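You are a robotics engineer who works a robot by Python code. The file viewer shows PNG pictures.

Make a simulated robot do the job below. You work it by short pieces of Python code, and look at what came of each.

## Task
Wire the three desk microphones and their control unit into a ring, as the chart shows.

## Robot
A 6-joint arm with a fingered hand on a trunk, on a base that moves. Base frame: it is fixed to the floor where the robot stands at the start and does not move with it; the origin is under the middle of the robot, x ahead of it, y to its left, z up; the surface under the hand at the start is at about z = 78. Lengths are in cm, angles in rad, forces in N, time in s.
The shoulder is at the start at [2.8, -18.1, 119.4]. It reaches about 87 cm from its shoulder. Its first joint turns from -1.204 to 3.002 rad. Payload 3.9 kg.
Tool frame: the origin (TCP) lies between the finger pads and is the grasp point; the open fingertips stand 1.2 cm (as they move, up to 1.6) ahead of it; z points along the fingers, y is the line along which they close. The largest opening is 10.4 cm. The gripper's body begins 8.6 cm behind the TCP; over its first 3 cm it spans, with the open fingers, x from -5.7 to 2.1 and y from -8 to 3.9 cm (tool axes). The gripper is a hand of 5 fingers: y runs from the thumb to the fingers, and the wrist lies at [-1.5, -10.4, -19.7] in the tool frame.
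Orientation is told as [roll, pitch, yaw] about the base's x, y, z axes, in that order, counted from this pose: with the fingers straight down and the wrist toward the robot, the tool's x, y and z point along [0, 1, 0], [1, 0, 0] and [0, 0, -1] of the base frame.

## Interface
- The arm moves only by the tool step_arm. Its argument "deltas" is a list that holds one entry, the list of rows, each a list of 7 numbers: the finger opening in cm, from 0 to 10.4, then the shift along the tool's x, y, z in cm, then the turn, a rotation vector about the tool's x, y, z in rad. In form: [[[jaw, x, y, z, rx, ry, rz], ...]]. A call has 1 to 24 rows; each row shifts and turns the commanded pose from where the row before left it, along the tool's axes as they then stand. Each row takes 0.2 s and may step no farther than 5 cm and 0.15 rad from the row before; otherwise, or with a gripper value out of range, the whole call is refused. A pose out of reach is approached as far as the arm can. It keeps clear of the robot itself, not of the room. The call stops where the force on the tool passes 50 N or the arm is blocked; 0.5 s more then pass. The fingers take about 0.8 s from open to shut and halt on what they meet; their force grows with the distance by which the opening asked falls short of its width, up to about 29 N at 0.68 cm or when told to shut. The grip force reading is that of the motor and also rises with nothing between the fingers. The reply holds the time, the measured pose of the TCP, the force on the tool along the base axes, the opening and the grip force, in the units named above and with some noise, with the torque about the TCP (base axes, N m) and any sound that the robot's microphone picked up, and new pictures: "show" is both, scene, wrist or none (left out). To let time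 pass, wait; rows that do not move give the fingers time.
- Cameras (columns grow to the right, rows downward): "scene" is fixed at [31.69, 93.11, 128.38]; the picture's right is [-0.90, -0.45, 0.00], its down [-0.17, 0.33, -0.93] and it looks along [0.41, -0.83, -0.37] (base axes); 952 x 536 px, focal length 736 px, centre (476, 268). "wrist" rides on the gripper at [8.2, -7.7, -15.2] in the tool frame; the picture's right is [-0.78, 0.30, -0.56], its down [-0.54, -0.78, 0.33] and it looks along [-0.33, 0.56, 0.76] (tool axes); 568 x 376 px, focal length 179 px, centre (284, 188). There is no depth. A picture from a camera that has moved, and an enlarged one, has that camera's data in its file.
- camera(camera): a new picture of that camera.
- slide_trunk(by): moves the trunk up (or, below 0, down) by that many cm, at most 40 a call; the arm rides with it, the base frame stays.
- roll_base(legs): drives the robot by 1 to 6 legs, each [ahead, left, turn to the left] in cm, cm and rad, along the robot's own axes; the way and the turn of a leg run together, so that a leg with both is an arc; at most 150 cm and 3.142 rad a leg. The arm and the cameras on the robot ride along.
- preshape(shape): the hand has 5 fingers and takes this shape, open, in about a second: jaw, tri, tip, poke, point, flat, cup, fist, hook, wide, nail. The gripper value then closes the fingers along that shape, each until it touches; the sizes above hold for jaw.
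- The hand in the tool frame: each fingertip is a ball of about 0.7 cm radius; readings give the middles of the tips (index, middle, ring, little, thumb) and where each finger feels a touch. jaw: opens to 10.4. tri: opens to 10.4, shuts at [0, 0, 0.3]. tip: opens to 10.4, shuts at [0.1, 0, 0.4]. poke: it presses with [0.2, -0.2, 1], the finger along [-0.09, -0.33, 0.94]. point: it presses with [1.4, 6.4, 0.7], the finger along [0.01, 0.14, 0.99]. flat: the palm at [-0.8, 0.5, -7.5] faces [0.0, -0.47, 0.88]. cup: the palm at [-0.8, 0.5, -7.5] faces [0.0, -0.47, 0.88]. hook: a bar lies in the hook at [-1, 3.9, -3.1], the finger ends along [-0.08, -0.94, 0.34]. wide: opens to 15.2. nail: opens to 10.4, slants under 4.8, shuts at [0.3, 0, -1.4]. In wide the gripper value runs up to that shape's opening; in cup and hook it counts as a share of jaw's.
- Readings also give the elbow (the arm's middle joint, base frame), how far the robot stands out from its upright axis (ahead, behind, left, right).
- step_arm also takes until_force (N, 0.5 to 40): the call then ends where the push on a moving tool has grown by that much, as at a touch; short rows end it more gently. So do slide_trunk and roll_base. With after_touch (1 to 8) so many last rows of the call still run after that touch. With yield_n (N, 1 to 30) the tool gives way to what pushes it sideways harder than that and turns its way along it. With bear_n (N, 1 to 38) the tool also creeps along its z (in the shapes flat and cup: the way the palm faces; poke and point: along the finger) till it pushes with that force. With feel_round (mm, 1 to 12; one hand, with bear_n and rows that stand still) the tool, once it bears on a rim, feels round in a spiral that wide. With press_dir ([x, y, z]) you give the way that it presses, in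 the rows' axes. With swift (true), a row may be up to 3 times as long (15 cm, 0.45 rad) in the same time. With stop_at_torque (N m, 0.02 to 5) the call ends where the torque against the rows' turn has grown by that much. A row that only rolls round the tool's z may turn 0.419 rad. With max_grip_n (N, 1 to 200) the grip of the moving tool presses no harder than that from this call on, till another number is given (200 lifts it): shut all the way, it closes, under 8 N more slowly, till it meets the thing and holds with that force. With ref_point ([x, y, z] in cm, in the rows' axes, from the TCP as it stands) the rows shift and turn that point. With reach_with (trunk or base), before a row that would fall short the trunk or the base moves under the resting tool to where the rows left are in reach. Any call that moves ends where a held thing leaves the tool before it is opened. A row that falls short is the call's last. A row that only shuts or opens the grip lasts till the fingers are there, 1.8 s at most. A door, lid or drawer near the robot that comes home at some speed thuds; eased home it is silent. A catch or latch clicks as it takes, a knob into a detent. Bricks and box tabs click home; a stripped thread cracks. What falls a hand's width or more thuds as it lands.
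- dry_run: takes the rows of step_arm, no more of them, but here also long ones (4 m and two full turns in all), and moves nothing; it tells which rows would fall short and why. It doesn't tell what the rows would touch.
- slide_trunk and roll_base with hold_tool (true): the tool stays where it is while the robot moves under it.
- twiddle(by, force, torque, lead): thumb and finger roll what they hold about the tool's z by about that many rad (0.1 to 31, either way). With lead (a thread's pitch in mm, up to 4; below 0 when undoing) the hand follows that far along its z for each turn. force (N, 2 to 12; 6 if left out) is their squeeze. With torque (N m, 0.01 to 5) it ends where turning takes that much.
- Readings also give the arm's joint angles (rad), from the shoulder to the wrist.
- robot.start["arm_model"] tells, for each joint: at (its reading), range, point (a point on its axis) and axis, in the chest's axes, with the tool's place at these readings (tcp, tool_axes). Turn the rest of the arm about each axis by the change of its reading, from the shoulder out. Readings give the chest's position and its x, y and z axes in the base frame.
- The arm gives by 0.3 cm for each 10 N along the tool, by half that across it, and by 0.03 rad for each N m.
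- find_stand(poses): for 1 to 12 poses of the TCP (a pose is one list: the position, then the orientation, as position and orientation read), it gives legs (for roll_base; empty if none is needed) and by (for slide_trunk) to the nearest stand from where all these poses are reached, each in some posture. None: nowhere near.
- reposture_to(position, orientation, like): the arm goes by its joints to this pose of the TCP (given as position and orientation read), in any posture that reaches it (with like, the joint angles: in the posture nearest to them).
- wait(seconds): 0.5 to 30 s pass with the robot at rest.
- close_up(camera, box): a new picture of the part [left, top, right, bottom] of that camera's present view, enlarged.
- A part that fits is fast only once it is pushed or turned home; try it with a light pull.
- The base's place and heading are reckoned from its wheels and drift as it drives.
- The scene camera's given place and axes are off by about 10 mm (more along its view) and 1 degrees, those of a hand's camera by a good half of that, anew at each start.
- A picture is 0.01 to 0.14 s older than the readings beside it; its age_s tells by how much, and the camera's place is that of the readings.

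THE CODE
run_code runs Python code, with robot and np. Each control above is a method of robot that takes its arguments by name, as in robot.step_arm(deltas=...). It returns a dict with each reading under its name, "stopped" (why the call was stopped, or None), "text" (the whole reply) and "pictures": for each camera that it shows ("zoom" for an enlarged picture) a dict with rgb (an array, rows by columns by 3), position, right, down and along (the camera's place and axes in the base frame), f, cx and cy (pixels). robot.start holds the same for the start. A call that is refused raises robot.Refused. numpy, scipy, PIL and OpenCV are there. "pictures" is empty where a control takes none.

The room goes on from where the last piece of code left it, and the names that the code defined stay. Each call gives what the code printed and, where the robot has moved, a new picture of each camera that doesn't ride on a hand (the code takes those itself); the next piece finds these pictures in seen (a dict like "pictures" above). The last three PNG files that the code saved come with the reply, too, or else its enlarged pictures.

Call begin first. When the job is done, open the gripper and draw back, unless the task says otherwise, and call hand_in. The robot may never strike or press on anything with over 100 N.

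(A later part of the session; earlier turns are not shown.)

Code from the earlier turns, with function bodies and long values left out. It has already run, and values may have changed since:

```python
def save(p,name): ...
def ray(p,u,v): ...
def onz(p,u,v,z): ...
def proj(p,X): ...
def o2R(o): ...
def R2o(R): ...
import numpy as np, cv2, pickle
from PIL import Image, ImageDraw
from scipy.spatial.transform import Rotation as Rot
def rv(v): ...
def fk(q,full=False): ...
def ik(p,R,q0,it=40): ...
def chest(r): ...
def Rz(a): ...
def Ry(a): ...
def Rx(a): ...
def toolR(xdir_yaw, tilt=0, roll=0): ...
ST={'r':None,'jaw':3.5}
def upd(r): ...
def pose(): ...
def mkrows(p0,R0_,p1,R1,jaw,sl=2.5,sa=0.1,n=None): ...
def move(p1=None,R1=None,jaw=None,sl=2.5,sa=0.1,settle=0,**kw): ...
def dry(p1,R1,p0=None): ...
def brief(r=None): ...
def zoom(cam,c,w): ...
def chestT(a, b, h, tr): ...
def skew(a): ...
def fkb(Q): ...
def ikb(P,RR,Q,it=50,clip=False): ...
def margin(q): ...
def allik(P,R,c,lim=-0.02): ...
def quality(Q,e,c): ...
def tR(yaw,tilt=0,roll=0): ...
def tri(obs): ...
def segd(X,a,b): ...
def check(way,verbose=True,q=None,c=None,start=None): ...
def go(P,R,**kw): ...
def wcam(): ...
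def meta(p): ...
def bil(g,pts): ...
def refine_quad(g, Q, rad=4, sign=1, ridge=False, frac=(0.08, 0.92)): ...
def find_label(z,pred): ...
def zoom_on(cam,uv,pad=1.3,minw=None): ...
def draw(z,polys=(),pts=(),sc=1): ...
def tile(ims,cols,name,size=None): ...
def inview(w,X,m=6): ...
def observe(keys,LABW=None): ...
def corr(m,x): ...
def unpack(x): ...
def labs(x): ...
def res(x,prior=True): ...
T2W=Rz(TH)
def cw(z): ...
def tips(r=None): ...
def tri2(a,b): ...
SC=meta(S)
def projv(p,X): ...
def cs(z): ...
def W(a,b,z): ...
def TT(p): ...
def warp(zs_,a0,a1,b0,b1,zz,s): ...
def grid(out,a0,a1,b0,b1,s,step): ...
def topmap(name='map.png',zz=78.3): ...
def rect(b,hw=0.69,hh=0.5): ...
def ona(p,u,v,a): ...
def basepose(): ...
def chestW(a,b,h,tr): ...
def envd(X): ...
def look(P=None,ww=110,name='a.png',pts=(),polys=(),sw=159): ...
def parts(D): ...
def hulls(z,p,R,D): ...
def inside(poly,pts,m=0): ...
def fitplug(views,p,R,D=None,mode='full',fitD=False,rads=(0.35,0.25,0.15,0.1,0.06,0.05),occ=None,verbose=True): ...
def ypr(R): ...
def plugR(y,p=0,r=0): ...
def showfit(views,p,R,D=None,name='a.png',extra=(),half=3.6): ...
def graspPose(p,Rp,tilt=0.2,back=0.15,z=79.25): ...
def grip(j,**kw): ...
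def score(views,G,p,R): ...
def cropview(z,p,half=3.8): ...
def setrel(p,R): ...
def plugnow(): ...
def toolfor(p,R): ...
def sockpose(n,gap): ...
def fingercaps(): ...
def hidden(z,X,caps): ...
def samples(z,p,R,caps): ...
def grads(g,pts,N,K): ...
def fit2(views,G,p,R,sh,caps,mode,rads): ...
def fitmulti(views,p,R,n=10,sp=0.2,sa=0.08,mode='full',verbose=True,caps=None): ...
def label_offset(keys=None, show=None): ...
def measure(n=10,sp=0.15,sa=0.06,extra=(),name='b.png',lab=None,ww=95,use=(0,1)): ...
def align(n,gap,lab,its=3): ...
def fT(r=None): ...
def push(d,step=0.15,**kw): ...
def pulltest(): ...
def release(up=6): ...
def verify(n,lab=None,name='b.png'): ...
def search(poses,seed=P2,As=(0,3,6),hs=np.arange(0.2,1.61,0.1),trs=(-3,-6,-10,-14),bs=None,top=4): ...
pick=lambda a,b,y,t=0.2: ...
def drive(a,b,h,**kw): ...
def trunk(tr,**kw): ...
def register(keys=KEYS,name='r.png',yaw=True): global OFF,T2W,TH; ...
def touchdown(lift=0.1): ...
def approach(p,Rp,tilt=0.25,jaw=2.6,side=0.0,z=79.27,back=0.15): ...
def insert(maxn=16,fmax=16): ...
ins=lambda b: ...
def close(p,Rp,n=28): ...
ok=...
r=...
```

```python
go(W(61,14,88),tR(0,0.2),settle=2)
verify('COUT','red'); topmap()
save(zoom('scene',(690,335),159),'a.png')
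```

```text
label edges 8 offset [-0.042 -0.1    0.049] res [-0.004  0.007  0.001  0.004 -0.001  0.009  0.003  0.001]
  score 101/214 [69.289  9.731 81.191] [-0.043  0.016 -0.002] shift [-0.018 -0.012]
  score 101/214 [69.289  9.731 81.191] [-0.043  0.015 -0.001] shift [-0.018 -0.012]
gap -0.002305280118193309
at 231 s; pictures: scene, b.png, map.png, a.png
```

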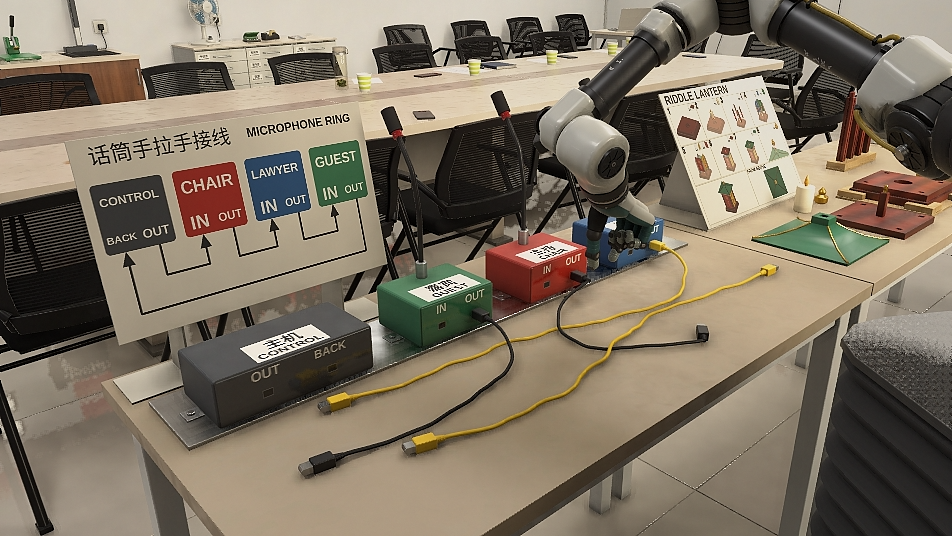

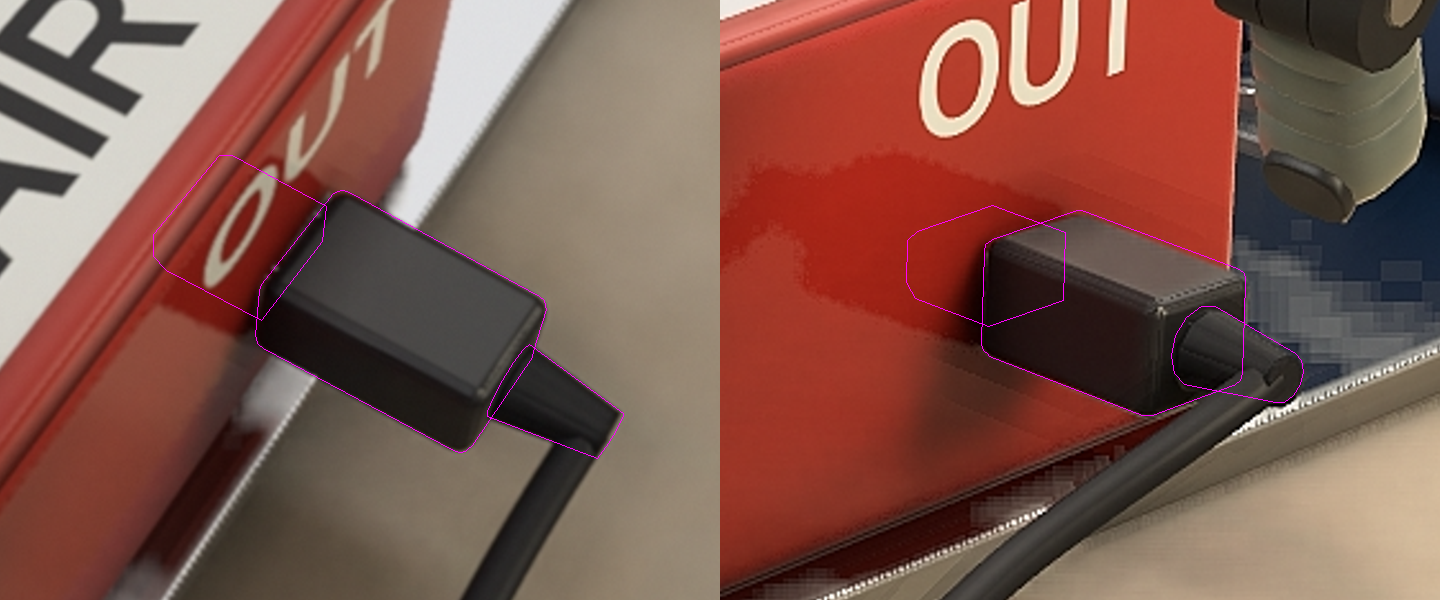

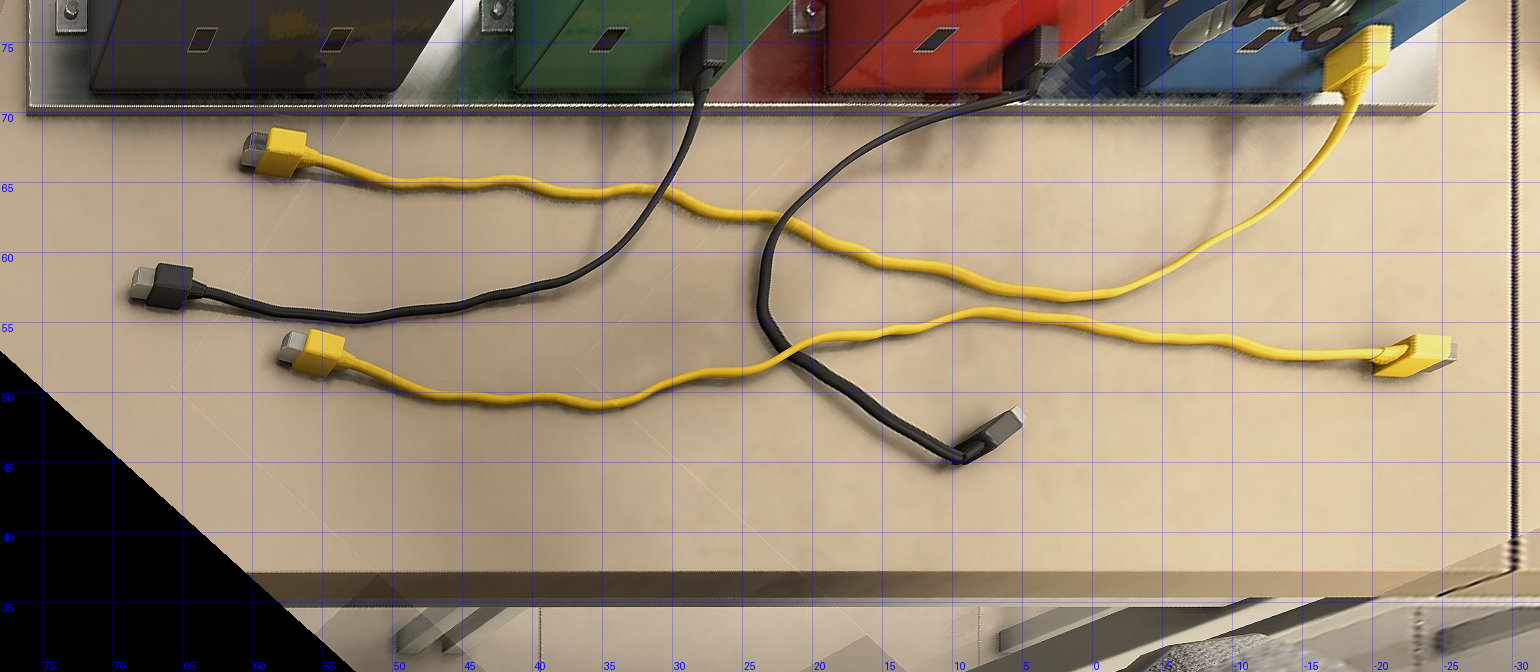

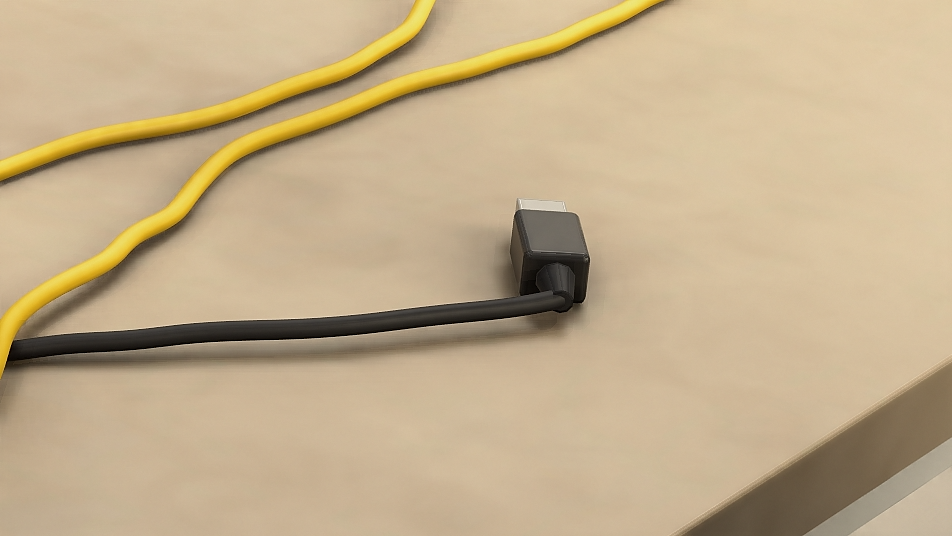

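```python
H=np.arange(0.8,1.9,0.1)
print('Y1a+GIN'); search(ins(38.1)+pick(62,57,1.0,0.25),hs=H,top=3)
print('rake+Y1a'); search([([68,55,79],toolR(0,0.3)),([61,55,79],toolR(0,0.3))]+pick(62,57,1.2,0.25),hs=H,top=3)
print('B1a+BACK'); search(ins(56.5)+pick(57,66.2,1.5,0.25),hs=H,top=3)
print('Y2a+KOUT'); search(ins(65.5)+pick(52.5,55.5,1.3,0.25),hs=H,top=3)
for nm,P,y,col in [('Y1a',(66.5,58.2),1.3,'y'),('B1a',(57,66.2),1.5,'k'),('Y2a',(52.3,55.5),1.3,'y')]:
    ST['col']=col; p=W(*P,78.67); zs=cs(zoom('scene',proj(cs(SC),p),159)); p,Rp=fitmulti([zs],p,plugR(y),10,0.3,0.1,mode='flat',caps=[]); showfit([zs],p,Rp,name=nm+'.png')
tile([Image.open(n+'.png') for n in('Y1a','B1a','Y2a')],3,'a.png',(480,400))
import os
for n in('Y1a','B1a','Y2a'): os.remove(n+'.png')
```

```text
Y1a+GIN
[ 0.  16.   1.5 -6. ] 0.17 [-0.8  1.9  1.  -1.3  1.4 -0.4] | [-0.9  2.3  1.2 -1.5  0.9 -0.7]
[ 0.  22.   1.4 -6. ] 0.14 [-0.7  1.9  1.2 -1.5  1.5 -0.4] | [-0.9  2.4  1.4 -1.6  0.9 -0.6]
[  0.   13.    1.5 -10. ] 0.14 [-0.6  1.9  1.  -1.4  1.6 -0.5] | [-0.8  2.3  1.2 -1.4  1.  -0.8]
rake+Y1a
[  0.   23.    1.4 -14. ] 0.21 [-0.8  2.3  0.9 -1.   1.5 -0.4] | [-0.2  2.   1.7 -2.   1.2 -0.8]
[  6.   20.    1.5 -10. ] 0.21 [-0.9  2.3  1.  -1.   1.4 -0.2] | [-0.5  2.1  1.7 -1.9  1.1 -0.5]
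[  3.   23.    1.4 -14. ] 0.19 [-0.8  2.3  1.1 -1.1  1.5 -0.3] | [-0.3  2.1  1.8 -1.9  1.2 -0.7]
B1a+BACK
[  0.   26.    1.5 -10. ] 0.26 [-0.9  2.1  0.8 -1.   1.5 -0.6] | [-0.4  2.   1.7 -2.   1.  -0.8]
[ 3.  29.   1.5 -6. ] 0.23 [-0.9  2.1  1.  -1.1  1.4 -0.4] | [-0.7  2.2  1.8 -2.1  0.9 -0.5]
[ 6.  32.   1.5 -3. ] 0.22 [-0.9  2.1  1.1 -1.2  1.3 -0.3] | [-0.8  2.3  1.9 -2.2  0.9 -0.2]
Y2a+KOUT
[  6.   27.    1.4 -14. ] 0.05 [-0.9  2.5  0.7 -0.8  1.6 -0.5] | [-0.2  2.1  2.3 -2.   1.3 -0.3]
[ 6.  36.   1.3 -6. ] 0.02 [-1.1  2.5  0.9 -0.8  1.4 -0.4] | [-0.8  2.5  2.3 -2.3  1.1  0.2]
[  6.   27.    1.4 -10. ] 0.01 [-1.1  2.5  0.6 -0.7  1.6 -0.6] | [-0.5  2.4  2.2 -2.   1.1 -0.1]
  score 125/183 [66.49  58.258 78.67 ] [1.407 0.    0.   ] shift [0. 0.]
  score 125/183 [66.49  58.258 78.67 ] [1.406 0.    0.   ] shift [0. 0.]
  score 98/187 [57.05  66.168 78.67 ] [1.43 0.   0.  ] shift [0. 0.]
  score 97/187 [57.05  66.168 78.67 ] [1.43 0.   0.  ] shift [0. 0.]
  score 123/182 [52.297 55.604 78.67 ] [1.302 0.    0.   ] shift [0. 0.]
  score 123/182 [52.297 55.604 78.67 ] [1.302 0.    0.   ] shift [0. 0.]
at 231 s; pictures: a.png
```

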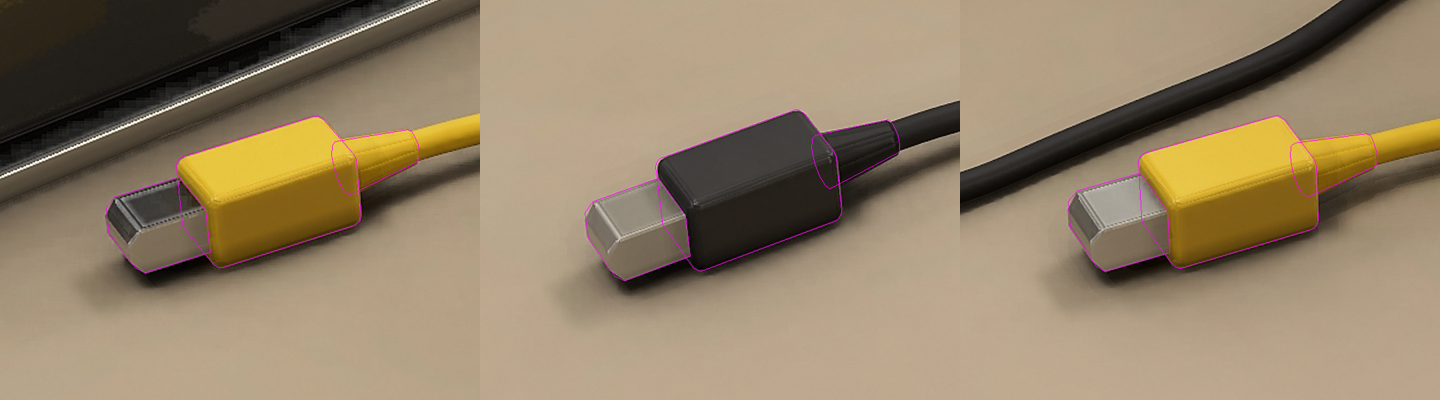

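```python
search([([67.8,54.3,79],toolR(0.3,0.3)),([61,53,79],toolR(0.3,0.3))]+pick(62,57,1.0,0.25),As=(2,),hs=[1.3,1.4,1.5],trs=(-6,-10),top=4)
go(W(61,14,94),tR(0,0.2))
trunk(-10)
drive(2,24,1.5); brief()
R=tR(0.3,0.3)
go(W(60,54,89),R,jaw=0.4,settle=2)
register(['ctrl','green'])
go(W(67.8,54.3,84),R); move(W(67.8,54.3,80.6),R,sl=1,settle=1); print(TT(tips())[[0,4]])
zw,zs=look()
```

```text
[  2.   20.    1.5 -10. ] 0.31 [-0.8  2.2  1.1 -1.3  1.3 -0.4] | [-0.6  2.1  1.5 -1.8  1.1 -0.6]
[  2.   26.    1.4 -10. ] 0.29 [-0.8  2.2  1.3 -1.4  1.3 -0.3] | [-0.5  2.1  1.7 -1.8  1.1 -0.5]
[ 2.  35.   1.3 -6. ] 0.29 [-0.9  2.2  1.4 -1.5  1.1 -0.2] | [-0.7  2.1  1.8 -2.   1.1 -0.4]
[  2.   32.    1.3 -10. ] 0.28 [-0.7  2.2  1.4 -1.4  1.2 -0.3] | [-0.5  2.1  1.8 -1.9  1.1 -0.5]
base [  1.74  23.4    1.49 -10.1 ] tcp [52.39  51.873 89.76 ]
{'position': [68.18, 28.83, 89.76], 'orientation': [0.194, -0.001, -1.456], 'contact_force': [1.2, -0.3, -0.2], 'wrist_torque': [0.0, 0.01, -0.01], 'gripper_width': 2.85, 'gripper_force': 0.1, 'joint angles': [-0.082, 1.995, 0.0, 1.873, -1.571, 1.791, -0.188]}
register ['ctrl', 'green'] shift [ 0.178  0.021 -0.071] yaw -0.0008 rms 0.019
[[68.446 53.47  80.551]
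 [67.673 55.282 80.621]]
at 242 s; pictures: scene, r.png, a.png
```

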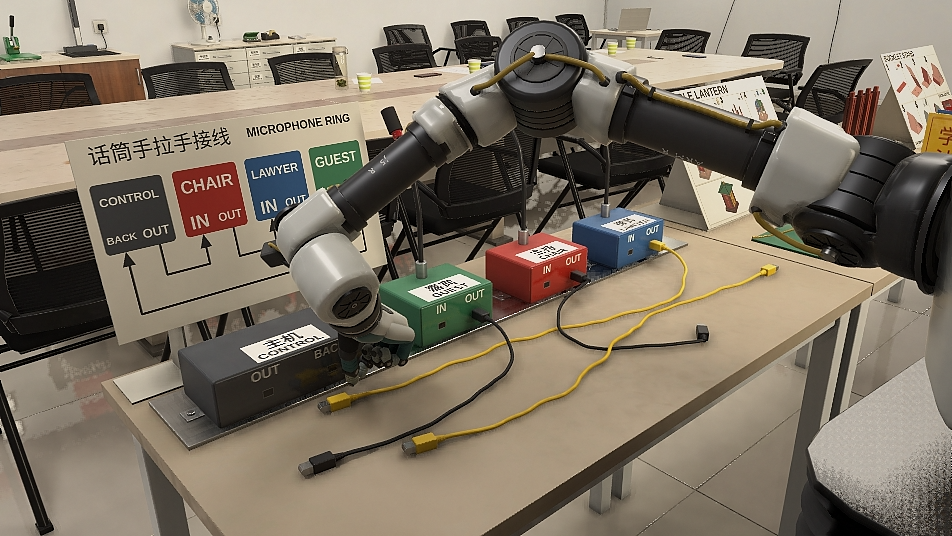

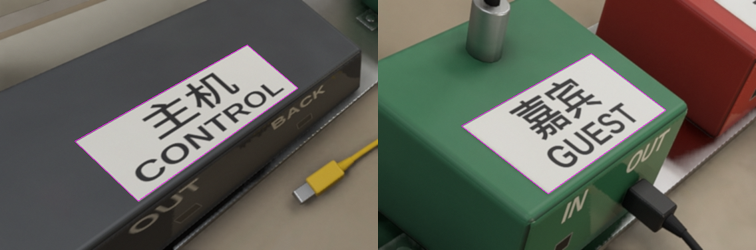

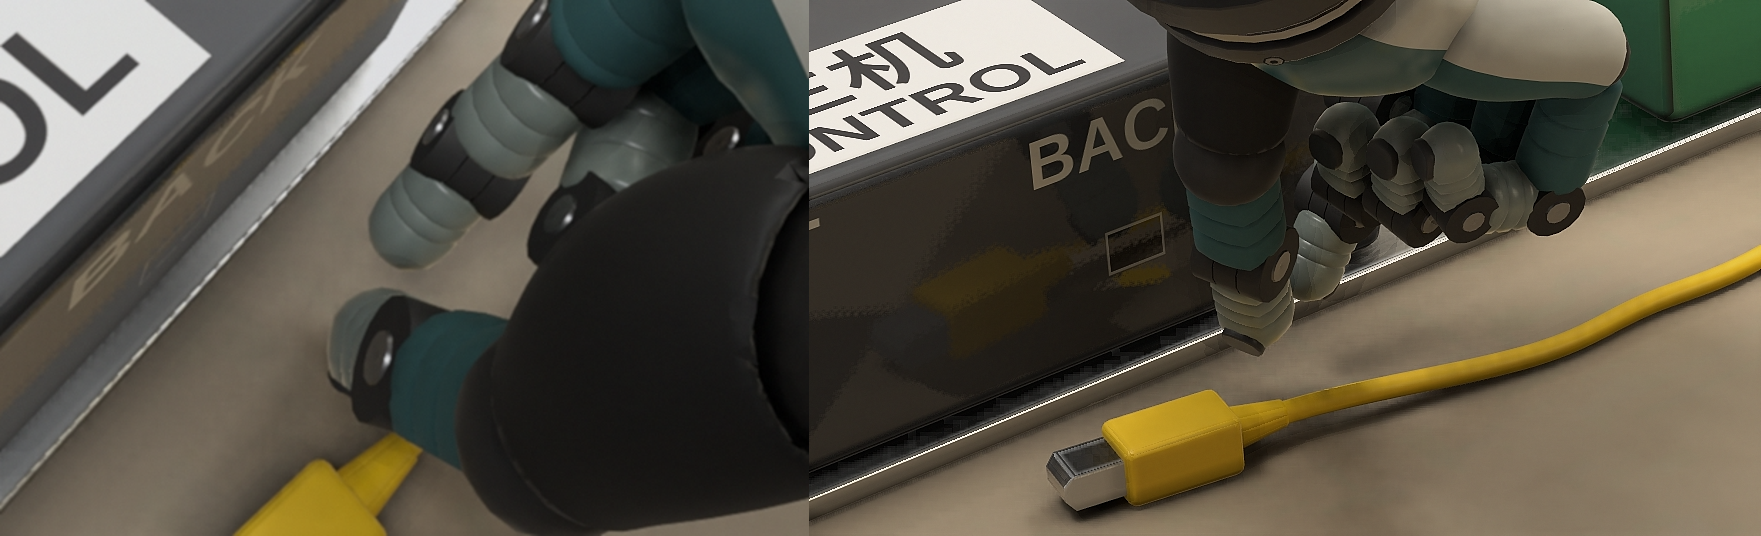

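```python
move(W(67.6,54.9,80.6),R)
z0=touchdown(0.0)
z0=min(z0,79.3)
r=move(W(61.5,54.5,z0),R,sl=0.6,until_force=6); brief()
move(W(62,54.5,z0+0.2),R); move(W(61,54.5,85),R,sl=1.5)
go(W(59,56,85),tR(0.7,0.25),jaw=2.8,settle=2)
zw,zs=look(W(63,57.5,78.7),ww=110)
```

```text
STOPPED: stopped in row 11: the force on the tool changed by as much as was asked; the commanded pose now lies on the row's line, as far along as the tool got
touch z 79.33 [-0.167 -0.39   1.1  ]
{'position': [77.88, 27.66, 79.39], 'orientation': [0.3, -0.002, -1.651], 'contact_force': [-0.5, -0.4, 0.1], 'wrist_torque': [0.0, -0.02, 0.02], 'gripper_width': 0.32, 'gripper_force': 0.1, 'joint angles': [-0.609, 2.135, 0.0, 1.463, -1.461, 1.379, -0.152]}
at 252 s; pictures: scene, a.png
```

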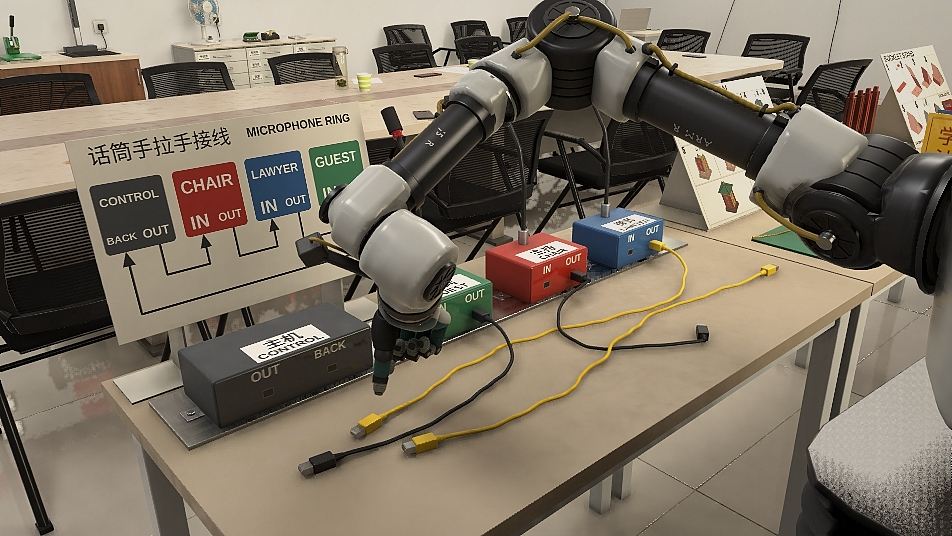

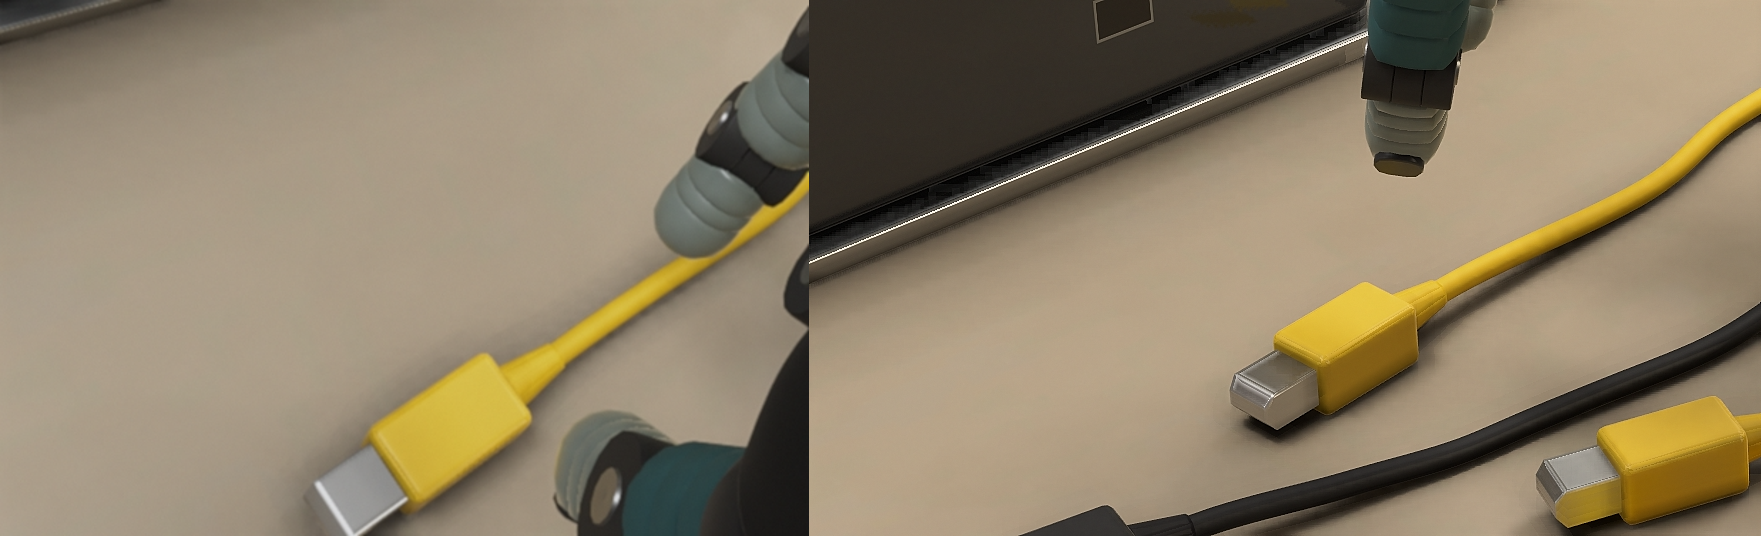

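```python
ST['col']='y'
k=536/376
a=TT(onz(zw,395/k,455/k,79.35)); b=TT(onz(zw,505/k,375/k,79.35)); c=(a+b)/2; y=np.arctan2(*(a-b)[[1,0]]); print(c,y)
p=W(c[0],c[1],78.67); zw,zs=look(p,ww=95); p,Rp=fitmulti([zw,zs],p,plugR(y),10,0.2,0.08); showfit([shifted(zw,ST['sh']),zs],p,Rp,name='b.png')
for t in (0.25,0.15):
    Pg,Rg=graspPose(p,Rp,t); check([(Pg+[0,0,4],Rg),(Pg,Rg),(Pg+[0,0,4],Rg),(W(62,52,88),tR(0.8,t)),(W(62,45,88),tR(0.3,t)),(W(64,38,84),tR(0,t)),(W(69,38,81.7),tR(0,t))])
```

```text
[60.098 58.107 79.35 ] 1.7470195791116032
  score 226/357 [59.952 57.985 78.487] [ 1.723  0.004 -0.02 ] shift [ 0.095 -0.037]
  score 226/357 [59.946 57.989 78.491] [ 1.723  0.004 -0.021] shift [ 0.095 -0.03 ]
quality -1.00 margin 0.22 {'table': 3.7, 'units': 1.1, 'mic': 9.0} [-0.31  1.77  1.47 -1.6   1.71 -0.03]
quality -1.00 margin -0.36 {'table': 4.2, 'units': 0.8, 'mic': 8.5} [ 0.22  1.4   1.42 -2.01  2.18 -0.23]
at 252 s; pictures: a.png, b.png
```

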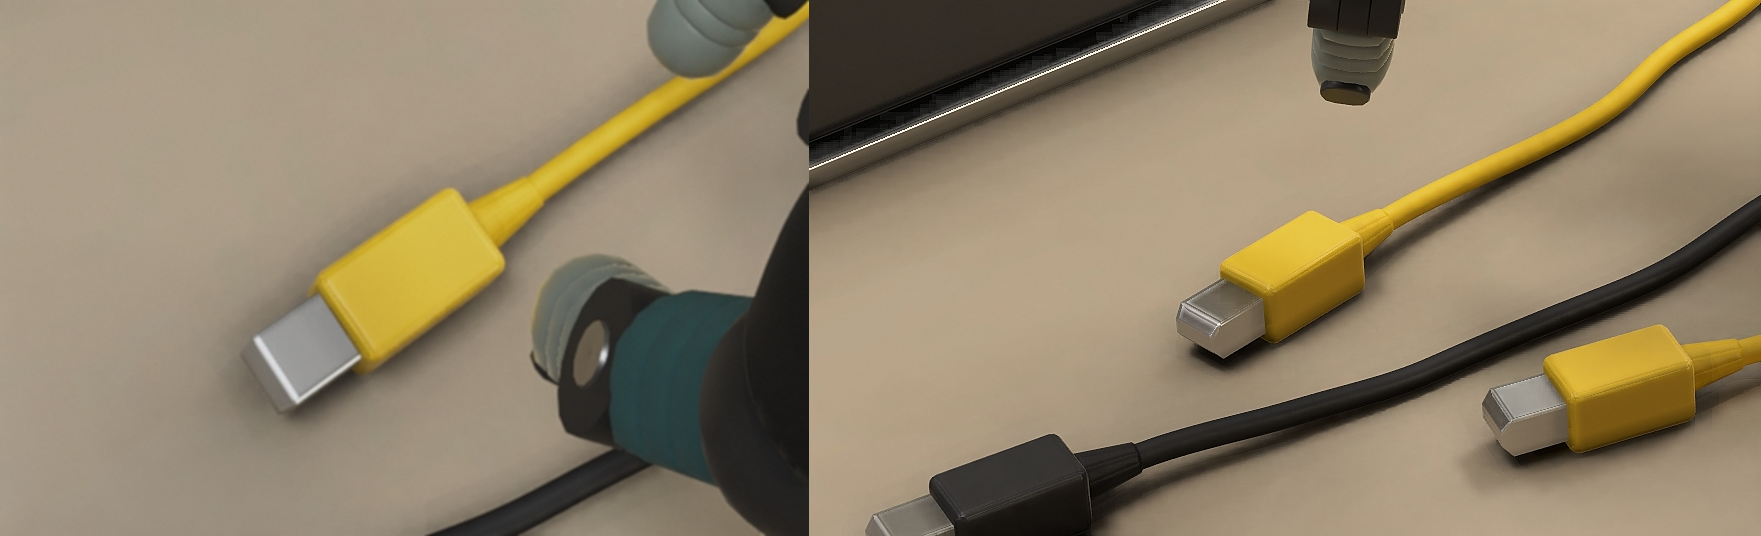

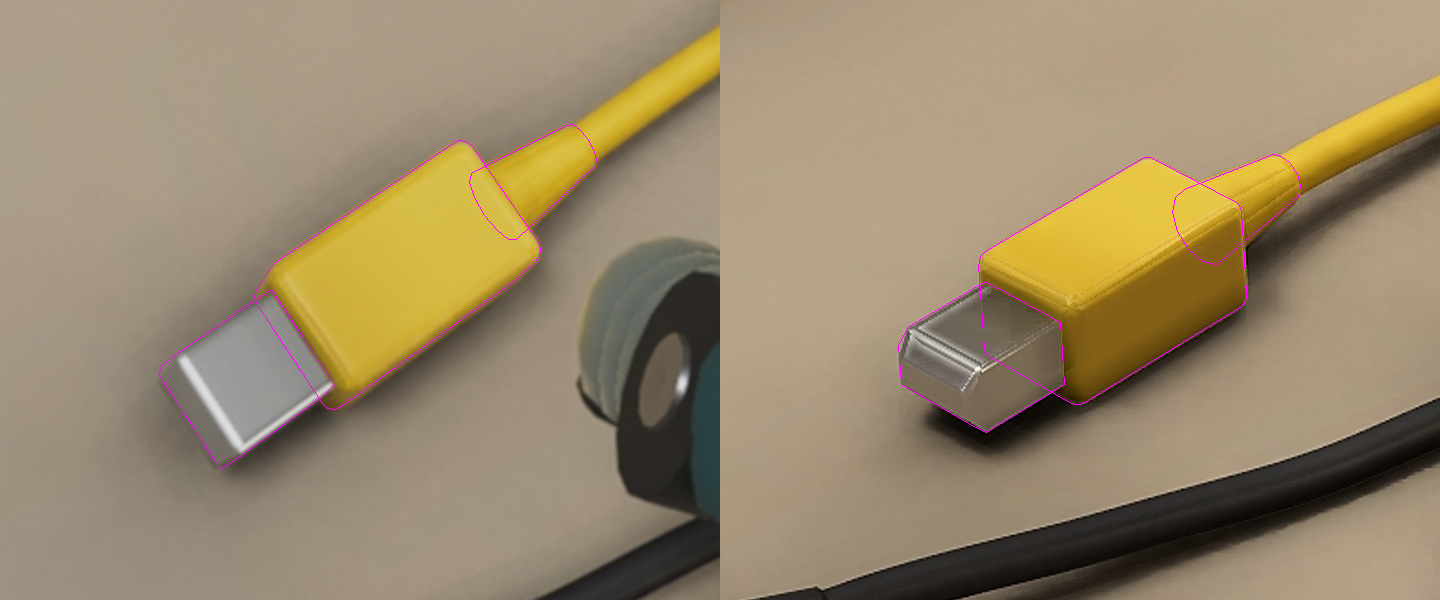

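```python
def locate(P,y,n=10,name='b.png'):
    p=W(P[0],P[1],78.67); zw,zs=look(p,ww=95)
    ps,Rs=fitmulti([zs],p,plugR(y),n,0.25,0.08,mode='flat',caps=[])
    pw,Rw=fitmulti([zw],ps,Rs,n,0.15,0.03,mode='flat')
    showfit([zw],pw,Rw,name='t1.png'); showfit([zs],ps,Rs,name='t2.png'); tile([Image.open('t1.png'),Image.open('t2.png')],2,name); os.remove('t1.png'); os.remove('t2.png')
    return pw,Rs
p,Rp=locate((59.8,58.2),1.72)
Pg,Rg=graspPose(p,Rp,0.25); check([(Pg+[0,0,4],Rg),(Pg,Rg)])
search([([62,55,86],toolR(0.6,0.25))]+pick(59.8,58.2,1.72,0.25),hs=H,top=4)
search(ins(38.1),hs=[1.3,1.4,1.5],As=(2,),trs=(-10,),top=3)
```

```text
score 117/171 [59.715 58.129 78.67 ] [1.726 0.    0.   ] shift [0. 0.]
  score 117/171 [59.715 58.129 78.67 ] [1.726 0.    0.   ] shift [0. 0.]
  score 104/187 [59.945 58.124 78.67 ] [1.718 0.    0.   ] shift [0. 0.]
  score 104/187 [59.945 58.124 78.67 ] [1.718 0.    0.   ] shift [0. 0.]
quality -1.00 margin 0.30 {'table': 3.7, 'units': 4.9, 'mic': 21.7} [-0.21  1.65  1.9  -2.19  1.1  -1.19]
[ 6.  21.   1.5 -3. ] 0.18 [-0.8  2.3  1.5 -1.4  1.2 -0.3] | [-0.8  2.2  1.8 -2.3  0.7 -0.5]
[ 0.  24.   1.4 -3. ] 0.17 [-0.8  2.3  1.4 -1.4  1.1 -0.5] | [-0.9  2.2  1.6 -2.3  0.6 -0.6]
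[  3.   21.    1.4 -10. ] 0.15 [-0.6  2.4  1.5 -1.4  1.3 -0.5] | [-0.4  2.1  1.8 -2.1  0.8 -0.9]
[ 0.  30.   1.3 -3. ] 0.15 [-0.8  2.4  1.5 -1.5  1.1 -0.4] | [-0.8  2.2  1.7 -2.4  0.6 -0.5]
[  2.   20.    1.3 -10. ] 0.45 [-0.6  2.1  1.2 -1.3  1.5 -0.4] | [-0.5  2.1  1.5 -1.4  1.5 -0.2]
[  2.   14.    1.4 -10. ] 0.45 [-0.7  2.1  1.1 -1.2  1.5 -0.4] | [-0.6  2.1  1.4 -1.3  1.5 -0.2]
[  2.   11.    1.5 -10. ] 0.4 [-0.7  2.   1.  -1.3  1.5 -0.4] | [-0.5  2.   1.3 -1.4  1.6 -0.2]
at 252 s; pictures: a.png, b.png
```

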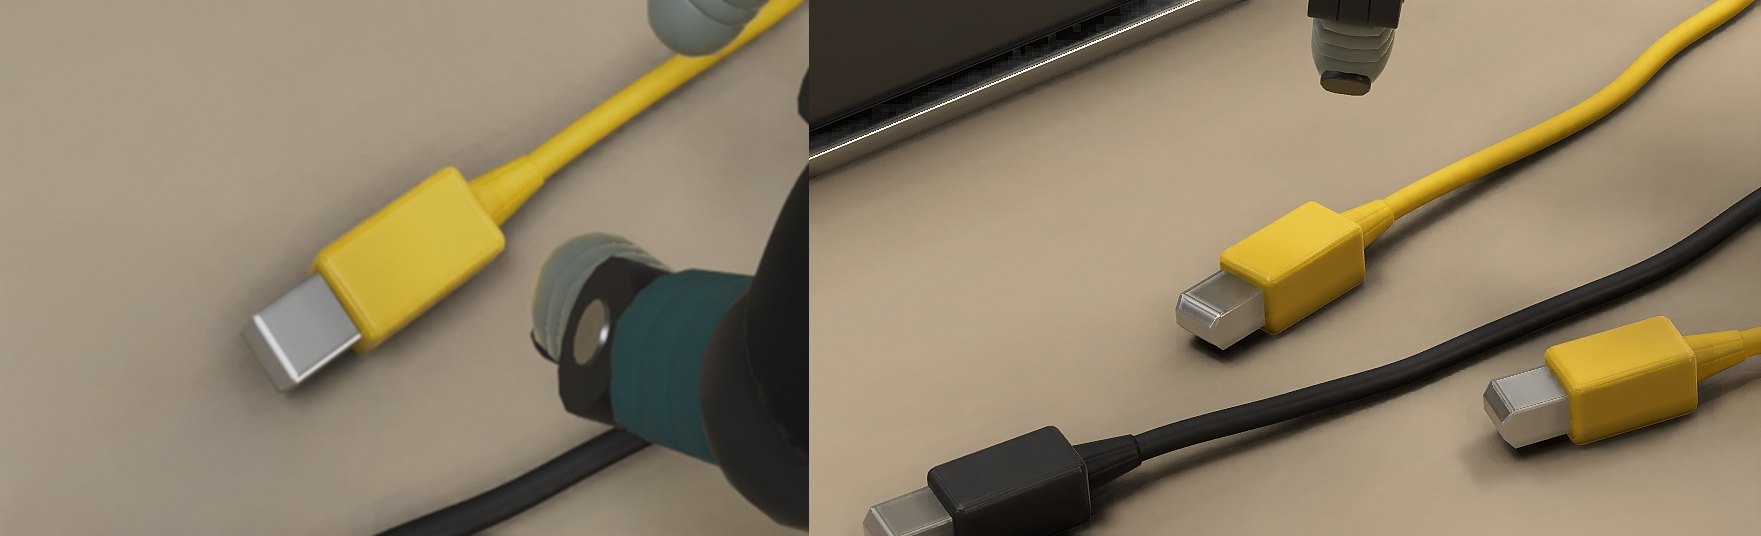

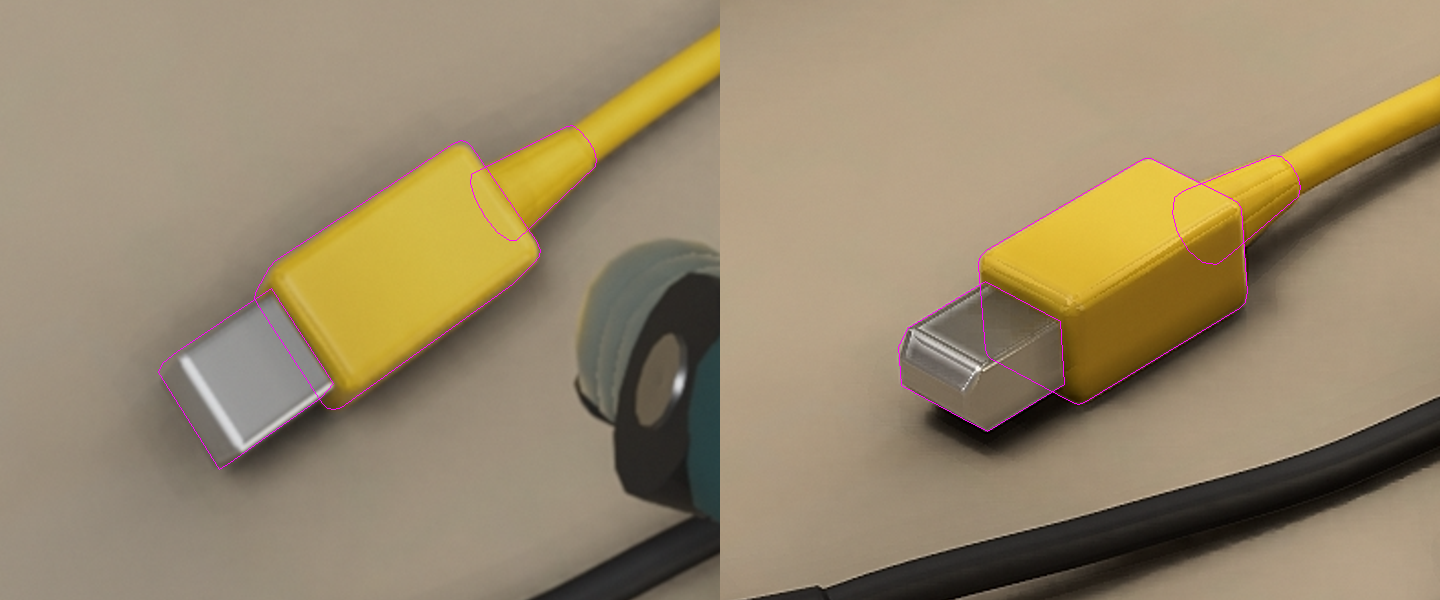

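```python
search([([62,53,86],toolR(0.8,0.25))]+pick(59.8,58.2,1.72,0.25),hs=[1.4,1.45,1.5,1.55,1.6],As=(2,),trs=(-3,-6,-8,-10),bs=np.arange(8,28,1.),top=5)
search([([62,60,86],toolR(0.8,0.25))]+pick(57,66.2,1.43,0.25)+ins(56.5)[::-1],hs=[1.4,1.45,1.5,1.55,1.6],As=(2,),trs=(-3,-6,-8,-10),bs=np.arange(8,40,1.),top=3)
```

```text
[ 2.  11.   1.6 -8. ] 0.25 [-0.6  2.1  1.3 -1.6  1.3 -0.6] | [-0.6  2.   1.5 -2.   0.7 -1. ]
[ 2.  12.   1.6 -6. ] 0.25 [-0.6  2.1  1.3 -1.5  1.2 -0.6] | [-0.7  2.1  1.5 -2.   0.7 -0.9]
[  2.   10.    1.6 -10. ] 0.25 [-0.5  2.2  1.3 -1.5  1.3 -0.6] | [-0.5  2.   1.5 -2.   0.8 -1.1]
[ 2.   14.    1.55 -8.  ] 0.24 [-0.5  2.1  1.4 -1.6  1.3 -0.6] | [-0.6  2.   1.6 -2.1  0.8 -1. ]
[ 2.   15.    1.55 -6.  ] 0.24 [-0.6  2.1  1.4 -1.6  1.2 -0.5] | [-0.7  2.1  1.5 -2.1  0.7 -0.9]
[  2.   22.    1.6 -10. ] 0.28 [-0.1  1.8  1.5 -1.9  1.6 -0.6] | [-0.9  2.1  0.8 -1.1  1.5 -0.5]
[  2.    24.     1.55 -10.  ] 0.27 [-0.2  1.9  1.6 -1.8  1.5 -0.6] | [-0.8  2.1  0.8 -1.1  1.5 -0.5]
[ 2.  28.   1.5 -8. ] 0.26 [-0.2  1.9  1.7 -1.9  1.5 -0.6] | [-0.9  2.1  0.9 -1.1  1.5 -0.5]
at 252 s; pictures: none, as the robot has not moved
```

```python
go(W(60,56,87),tR(0.5,0.25))
trunk(-8)
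drive(2,14,1.55)
go(W(60,54,89),tR(0.5,0.25),settle=2)
register(['ctrl','green'])
go(W(60,55,85),tR(1.3,0.25),settle=2)
p,Rp=locate((59.8,58.2),1.72)
Pg,Rg=graspPose(p,Rp,0.25); check([(Pg+[0,0,4],Rg),(Pg,Rg),(Pg+[0,0,4],Rg),(W(62,52,88),tR(0.8,0.25)),(W(62,45,88),tR(0.2,0.25)),(W(64,38,84),tR(0,0.25)),(W(69,38,81.7),tR(0,0.25))])
```

```text
base [ 2.69 14.19  1.55 -8.1 ] tcp [58.442 49.939 89.18 ]
register ['ctrl', 'green'] shift [ 0.229 -0.051 -0.028] yaw -0.0000 rms 0.020
  score 116/171 [59.715 58.129 78.67 ] [1.726 0.    0.   ] shift [0. 0.]
  score 116/171 [59.715 58.129 78.67 ] [1.726 0.    0.   ] shift [0. 0.]
  score 105/189 [59.705 58.109 78.67 ] [1.721 0.    0.   ] shift [0. 0.]
  score 105/189 [59.704 58.109 78.67 ] [1.721 0.    0.   ] shift [0. 0.]
quality -1.00 margin -0.32 {'table': 3.7, 'units': 0.9, 'mic': 8.8} [-0.13  1.59  1.2  -1.9   1.84 -0.33]
at 260 s; pictures: scene, r.png, a.png, b.png
```

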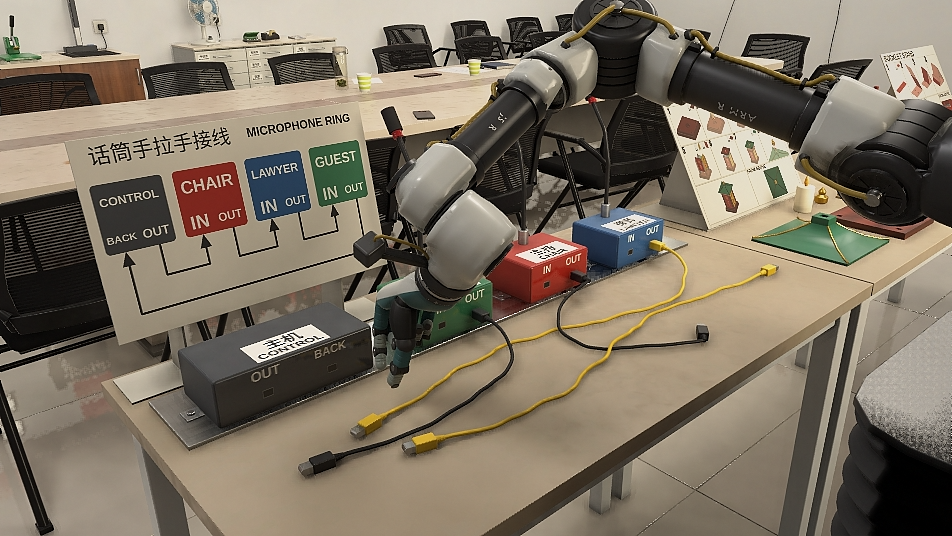

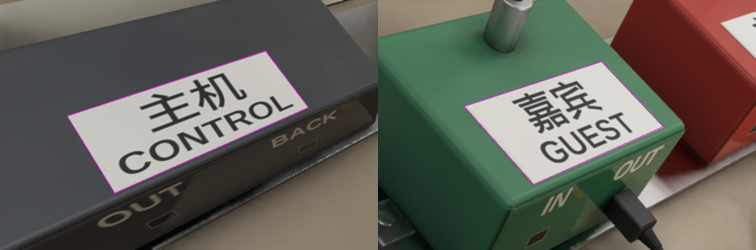

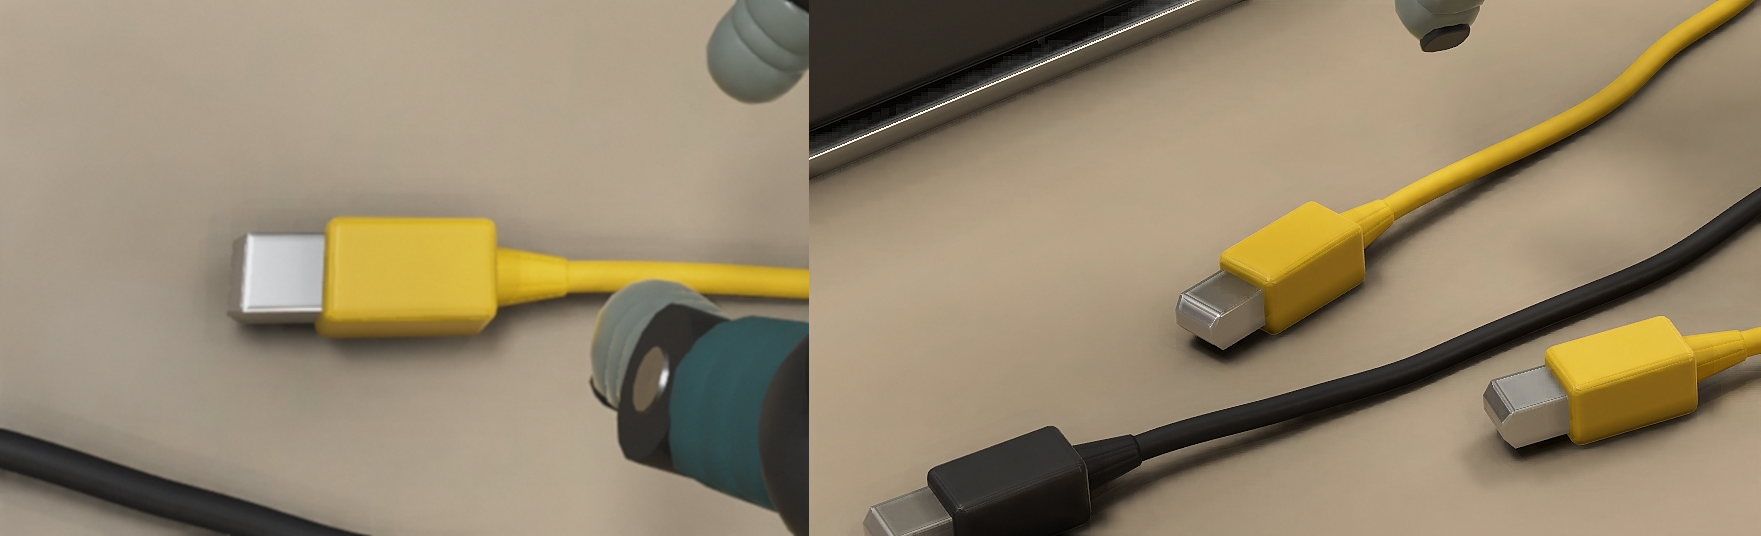

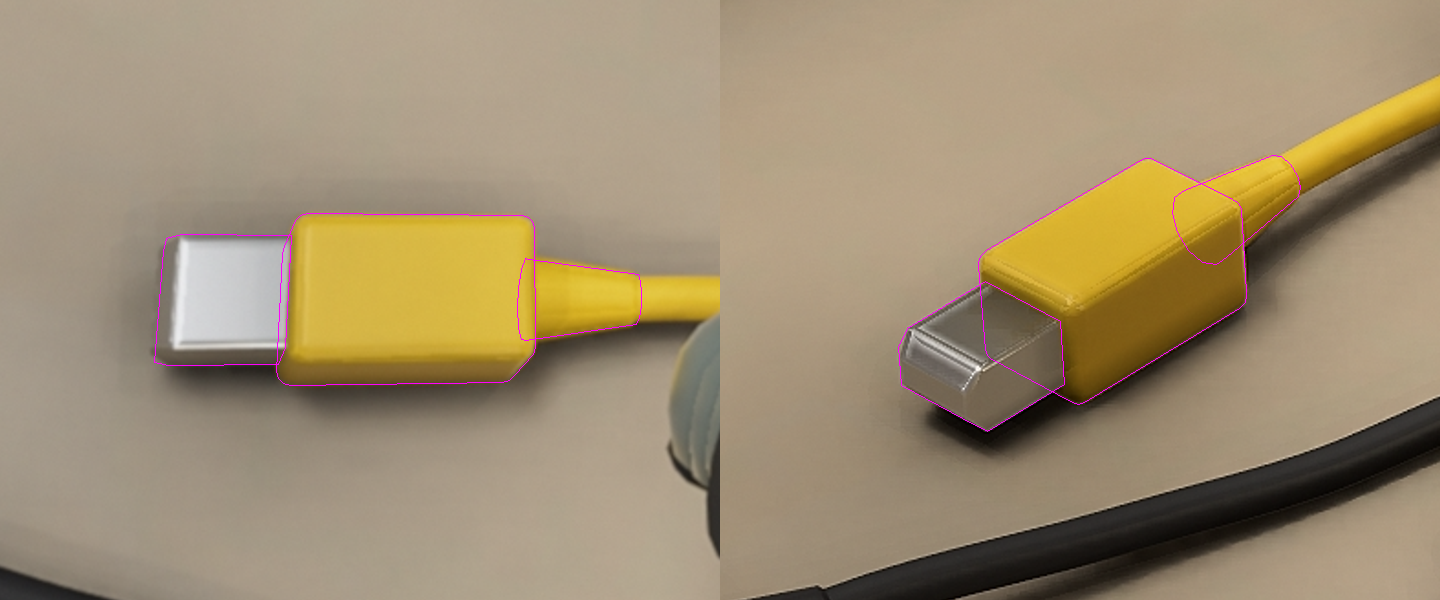

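```python
Pg,Rg=approach(p,Rp,tilt=0.25,z=79.25,back=0.25,jaw=2.8)
close(p,Rp)
P,R=pose(); move(P+[0,0,3.5],R,sl=0.8,settle=1); print(ST['r']['fingertips'],ST['r']['gripper_force'])
go(*toolfor(W(62,52,84),plugR(0.6)),sl=0.9,sa=0.07)
go(*toolfor(W(63,49,84),plugR(0.2)),sl=0.9,sa=0.07,settle=2)
p3,Rp3=measure(n=12,sp=0.2,sa=0.1)
```

```text
quality -1.00 margin 0.65 {'table': 3.7, 'units': 4.9, 'mic': 20.8} [-0.45  1.92  1.59 -2.11  0.83 -1.07]
quality -1.00 margin 0.67 {'table': 7.7, 'units': 5.3, 'mic': 20.8} [-0.24  1.82  1.63 -2.1   0.99 -1.24]
Traceback (most recent call last):
  File "code65", line 1, in <module>
    Pg,Rg=approach(p,Rp,tilt=0.25,z=79.25,back=0.25,jaw=2.8)
          ~~~~~~~~^^^^^^^^^^^^^^^^^^^^^^^^^^^^^^^^^^^^^^^^^^
  File "code44", line 4, in approach
    go(Pg+[0,0,4],Rg,jaw=jaw)
    ~~^^^^^^^^^^^^^^^^^^^^^^^
RuntimeError: path check failed
at 260 s; pictures: none, as the robot has not moved
```

```python
bp=basepose(); c=chest(ST['r']); m=chestT(*bp); print(bp, m[1].T@(TT(c[0])-m[0]), Rot.from_matrix(m[1].T@T2W.T@c[1]).as_rotvec())
Pg,Rg=graspPose(p,Rp,0.25)
print(dry(Pg+[0,0,4],Rg)); print(dry(Pg,Rg))
for t in (0.25,0.15,0.05):
  Pg,Rg=graspPose(p,Rp,t)
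  for db in (0,-2,-4):
    print(t,db,end=' '); c2=(c[0]+T2W@np.array([0,db,0]),c[1]); check([(Pg+[0,0,4],Rg),(Pg,Rg)],c=c2)
```

```text
(np.float64(2.458955452846439), np.float64(14.248764241505057), np.float64(1.546239593801149), -8.100000000000001) [-0.239  0.136 -0.063] [ 0.004 -0.004  0.002]
every row is in reach
fingertips at the last pose, as now bent (base frame): [[79.8, 31.3, 82.9], [76.9, 29.7, 87.7], [76.2, 28.1, 88.0], [75.8, 26.9, 88.4], [75.6, 32.2, 83.0]]
every row is in reach
fingertips at the last pose, as now bent (base frame): [[79.8, 31.2, 78.9], [76.9, 29.7, 83.7], [76.2, 28.1, 84.0], [75.8, 26.9, 84.4], [75.6, 32.2, 79.0]]
0.25 0 quality -1.00 margin 0.64 {'table': 3.7, 'units': 4.9, 'mic': 20.8} [-0.46  1.93  1.59 -2.11  0.82 -1.06]
0.25 -2 quality 0.49 margin 0.49 {'table': 3.7, 'units': 4.9, 'mic': 20.8} [-0.59  2.08  1.52 -2.    0.71 -1.01]
0.25 -4 quality 0.39 margin 0.39 {'table': 3.7, 'units': 4.9, 'mic': 20.8} [-0.68  2.17  1.44 -1.89  0.63 -1.01]
0.15 0 quality 0.43 margin 0.51 {'table': 4.2, 'units': 5.1, 'mic': 20.9} [-0.56  2.05  1.53 -1.95  0.8  -1.12]
0.15 -2 quality 0.41 margin 0.41 {'table': 4.2, 'units': 5.1, 'mic': 20.9} [-0.65  2.15  1.46 -1.84  0.72 -1.13]
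0.15 -4 quality 0.34 margin 0.34 {'table': 4.2, 'units': 5.1, 'mic': 20.9} [-0.73  2.23  1.38 -1.74  0.67 -1.16]
0.05 0 quality 0.42 margin 0.42 {'table': 4.6, 'units': 5.2, 'mic': 20.9} [-0.64  2.14  1.47 -1.81  0.81 -1.22]
0.05 -2 quality 0.34 margin 0.34 {'table': 4.6, 'units': 5.2, 'mic': 20.9} [-0.71  2.22  1.39 -1.7   0.76 -1.25]
0.05 -4 quality 0.28 margin 0.28 {'table': 4.6, 'units': 5.2, 'mic': 20.9} [-0.78  2.28  1.32 -1.6   0.72 -1.3 ]
at 260 s; pictures: scene
```

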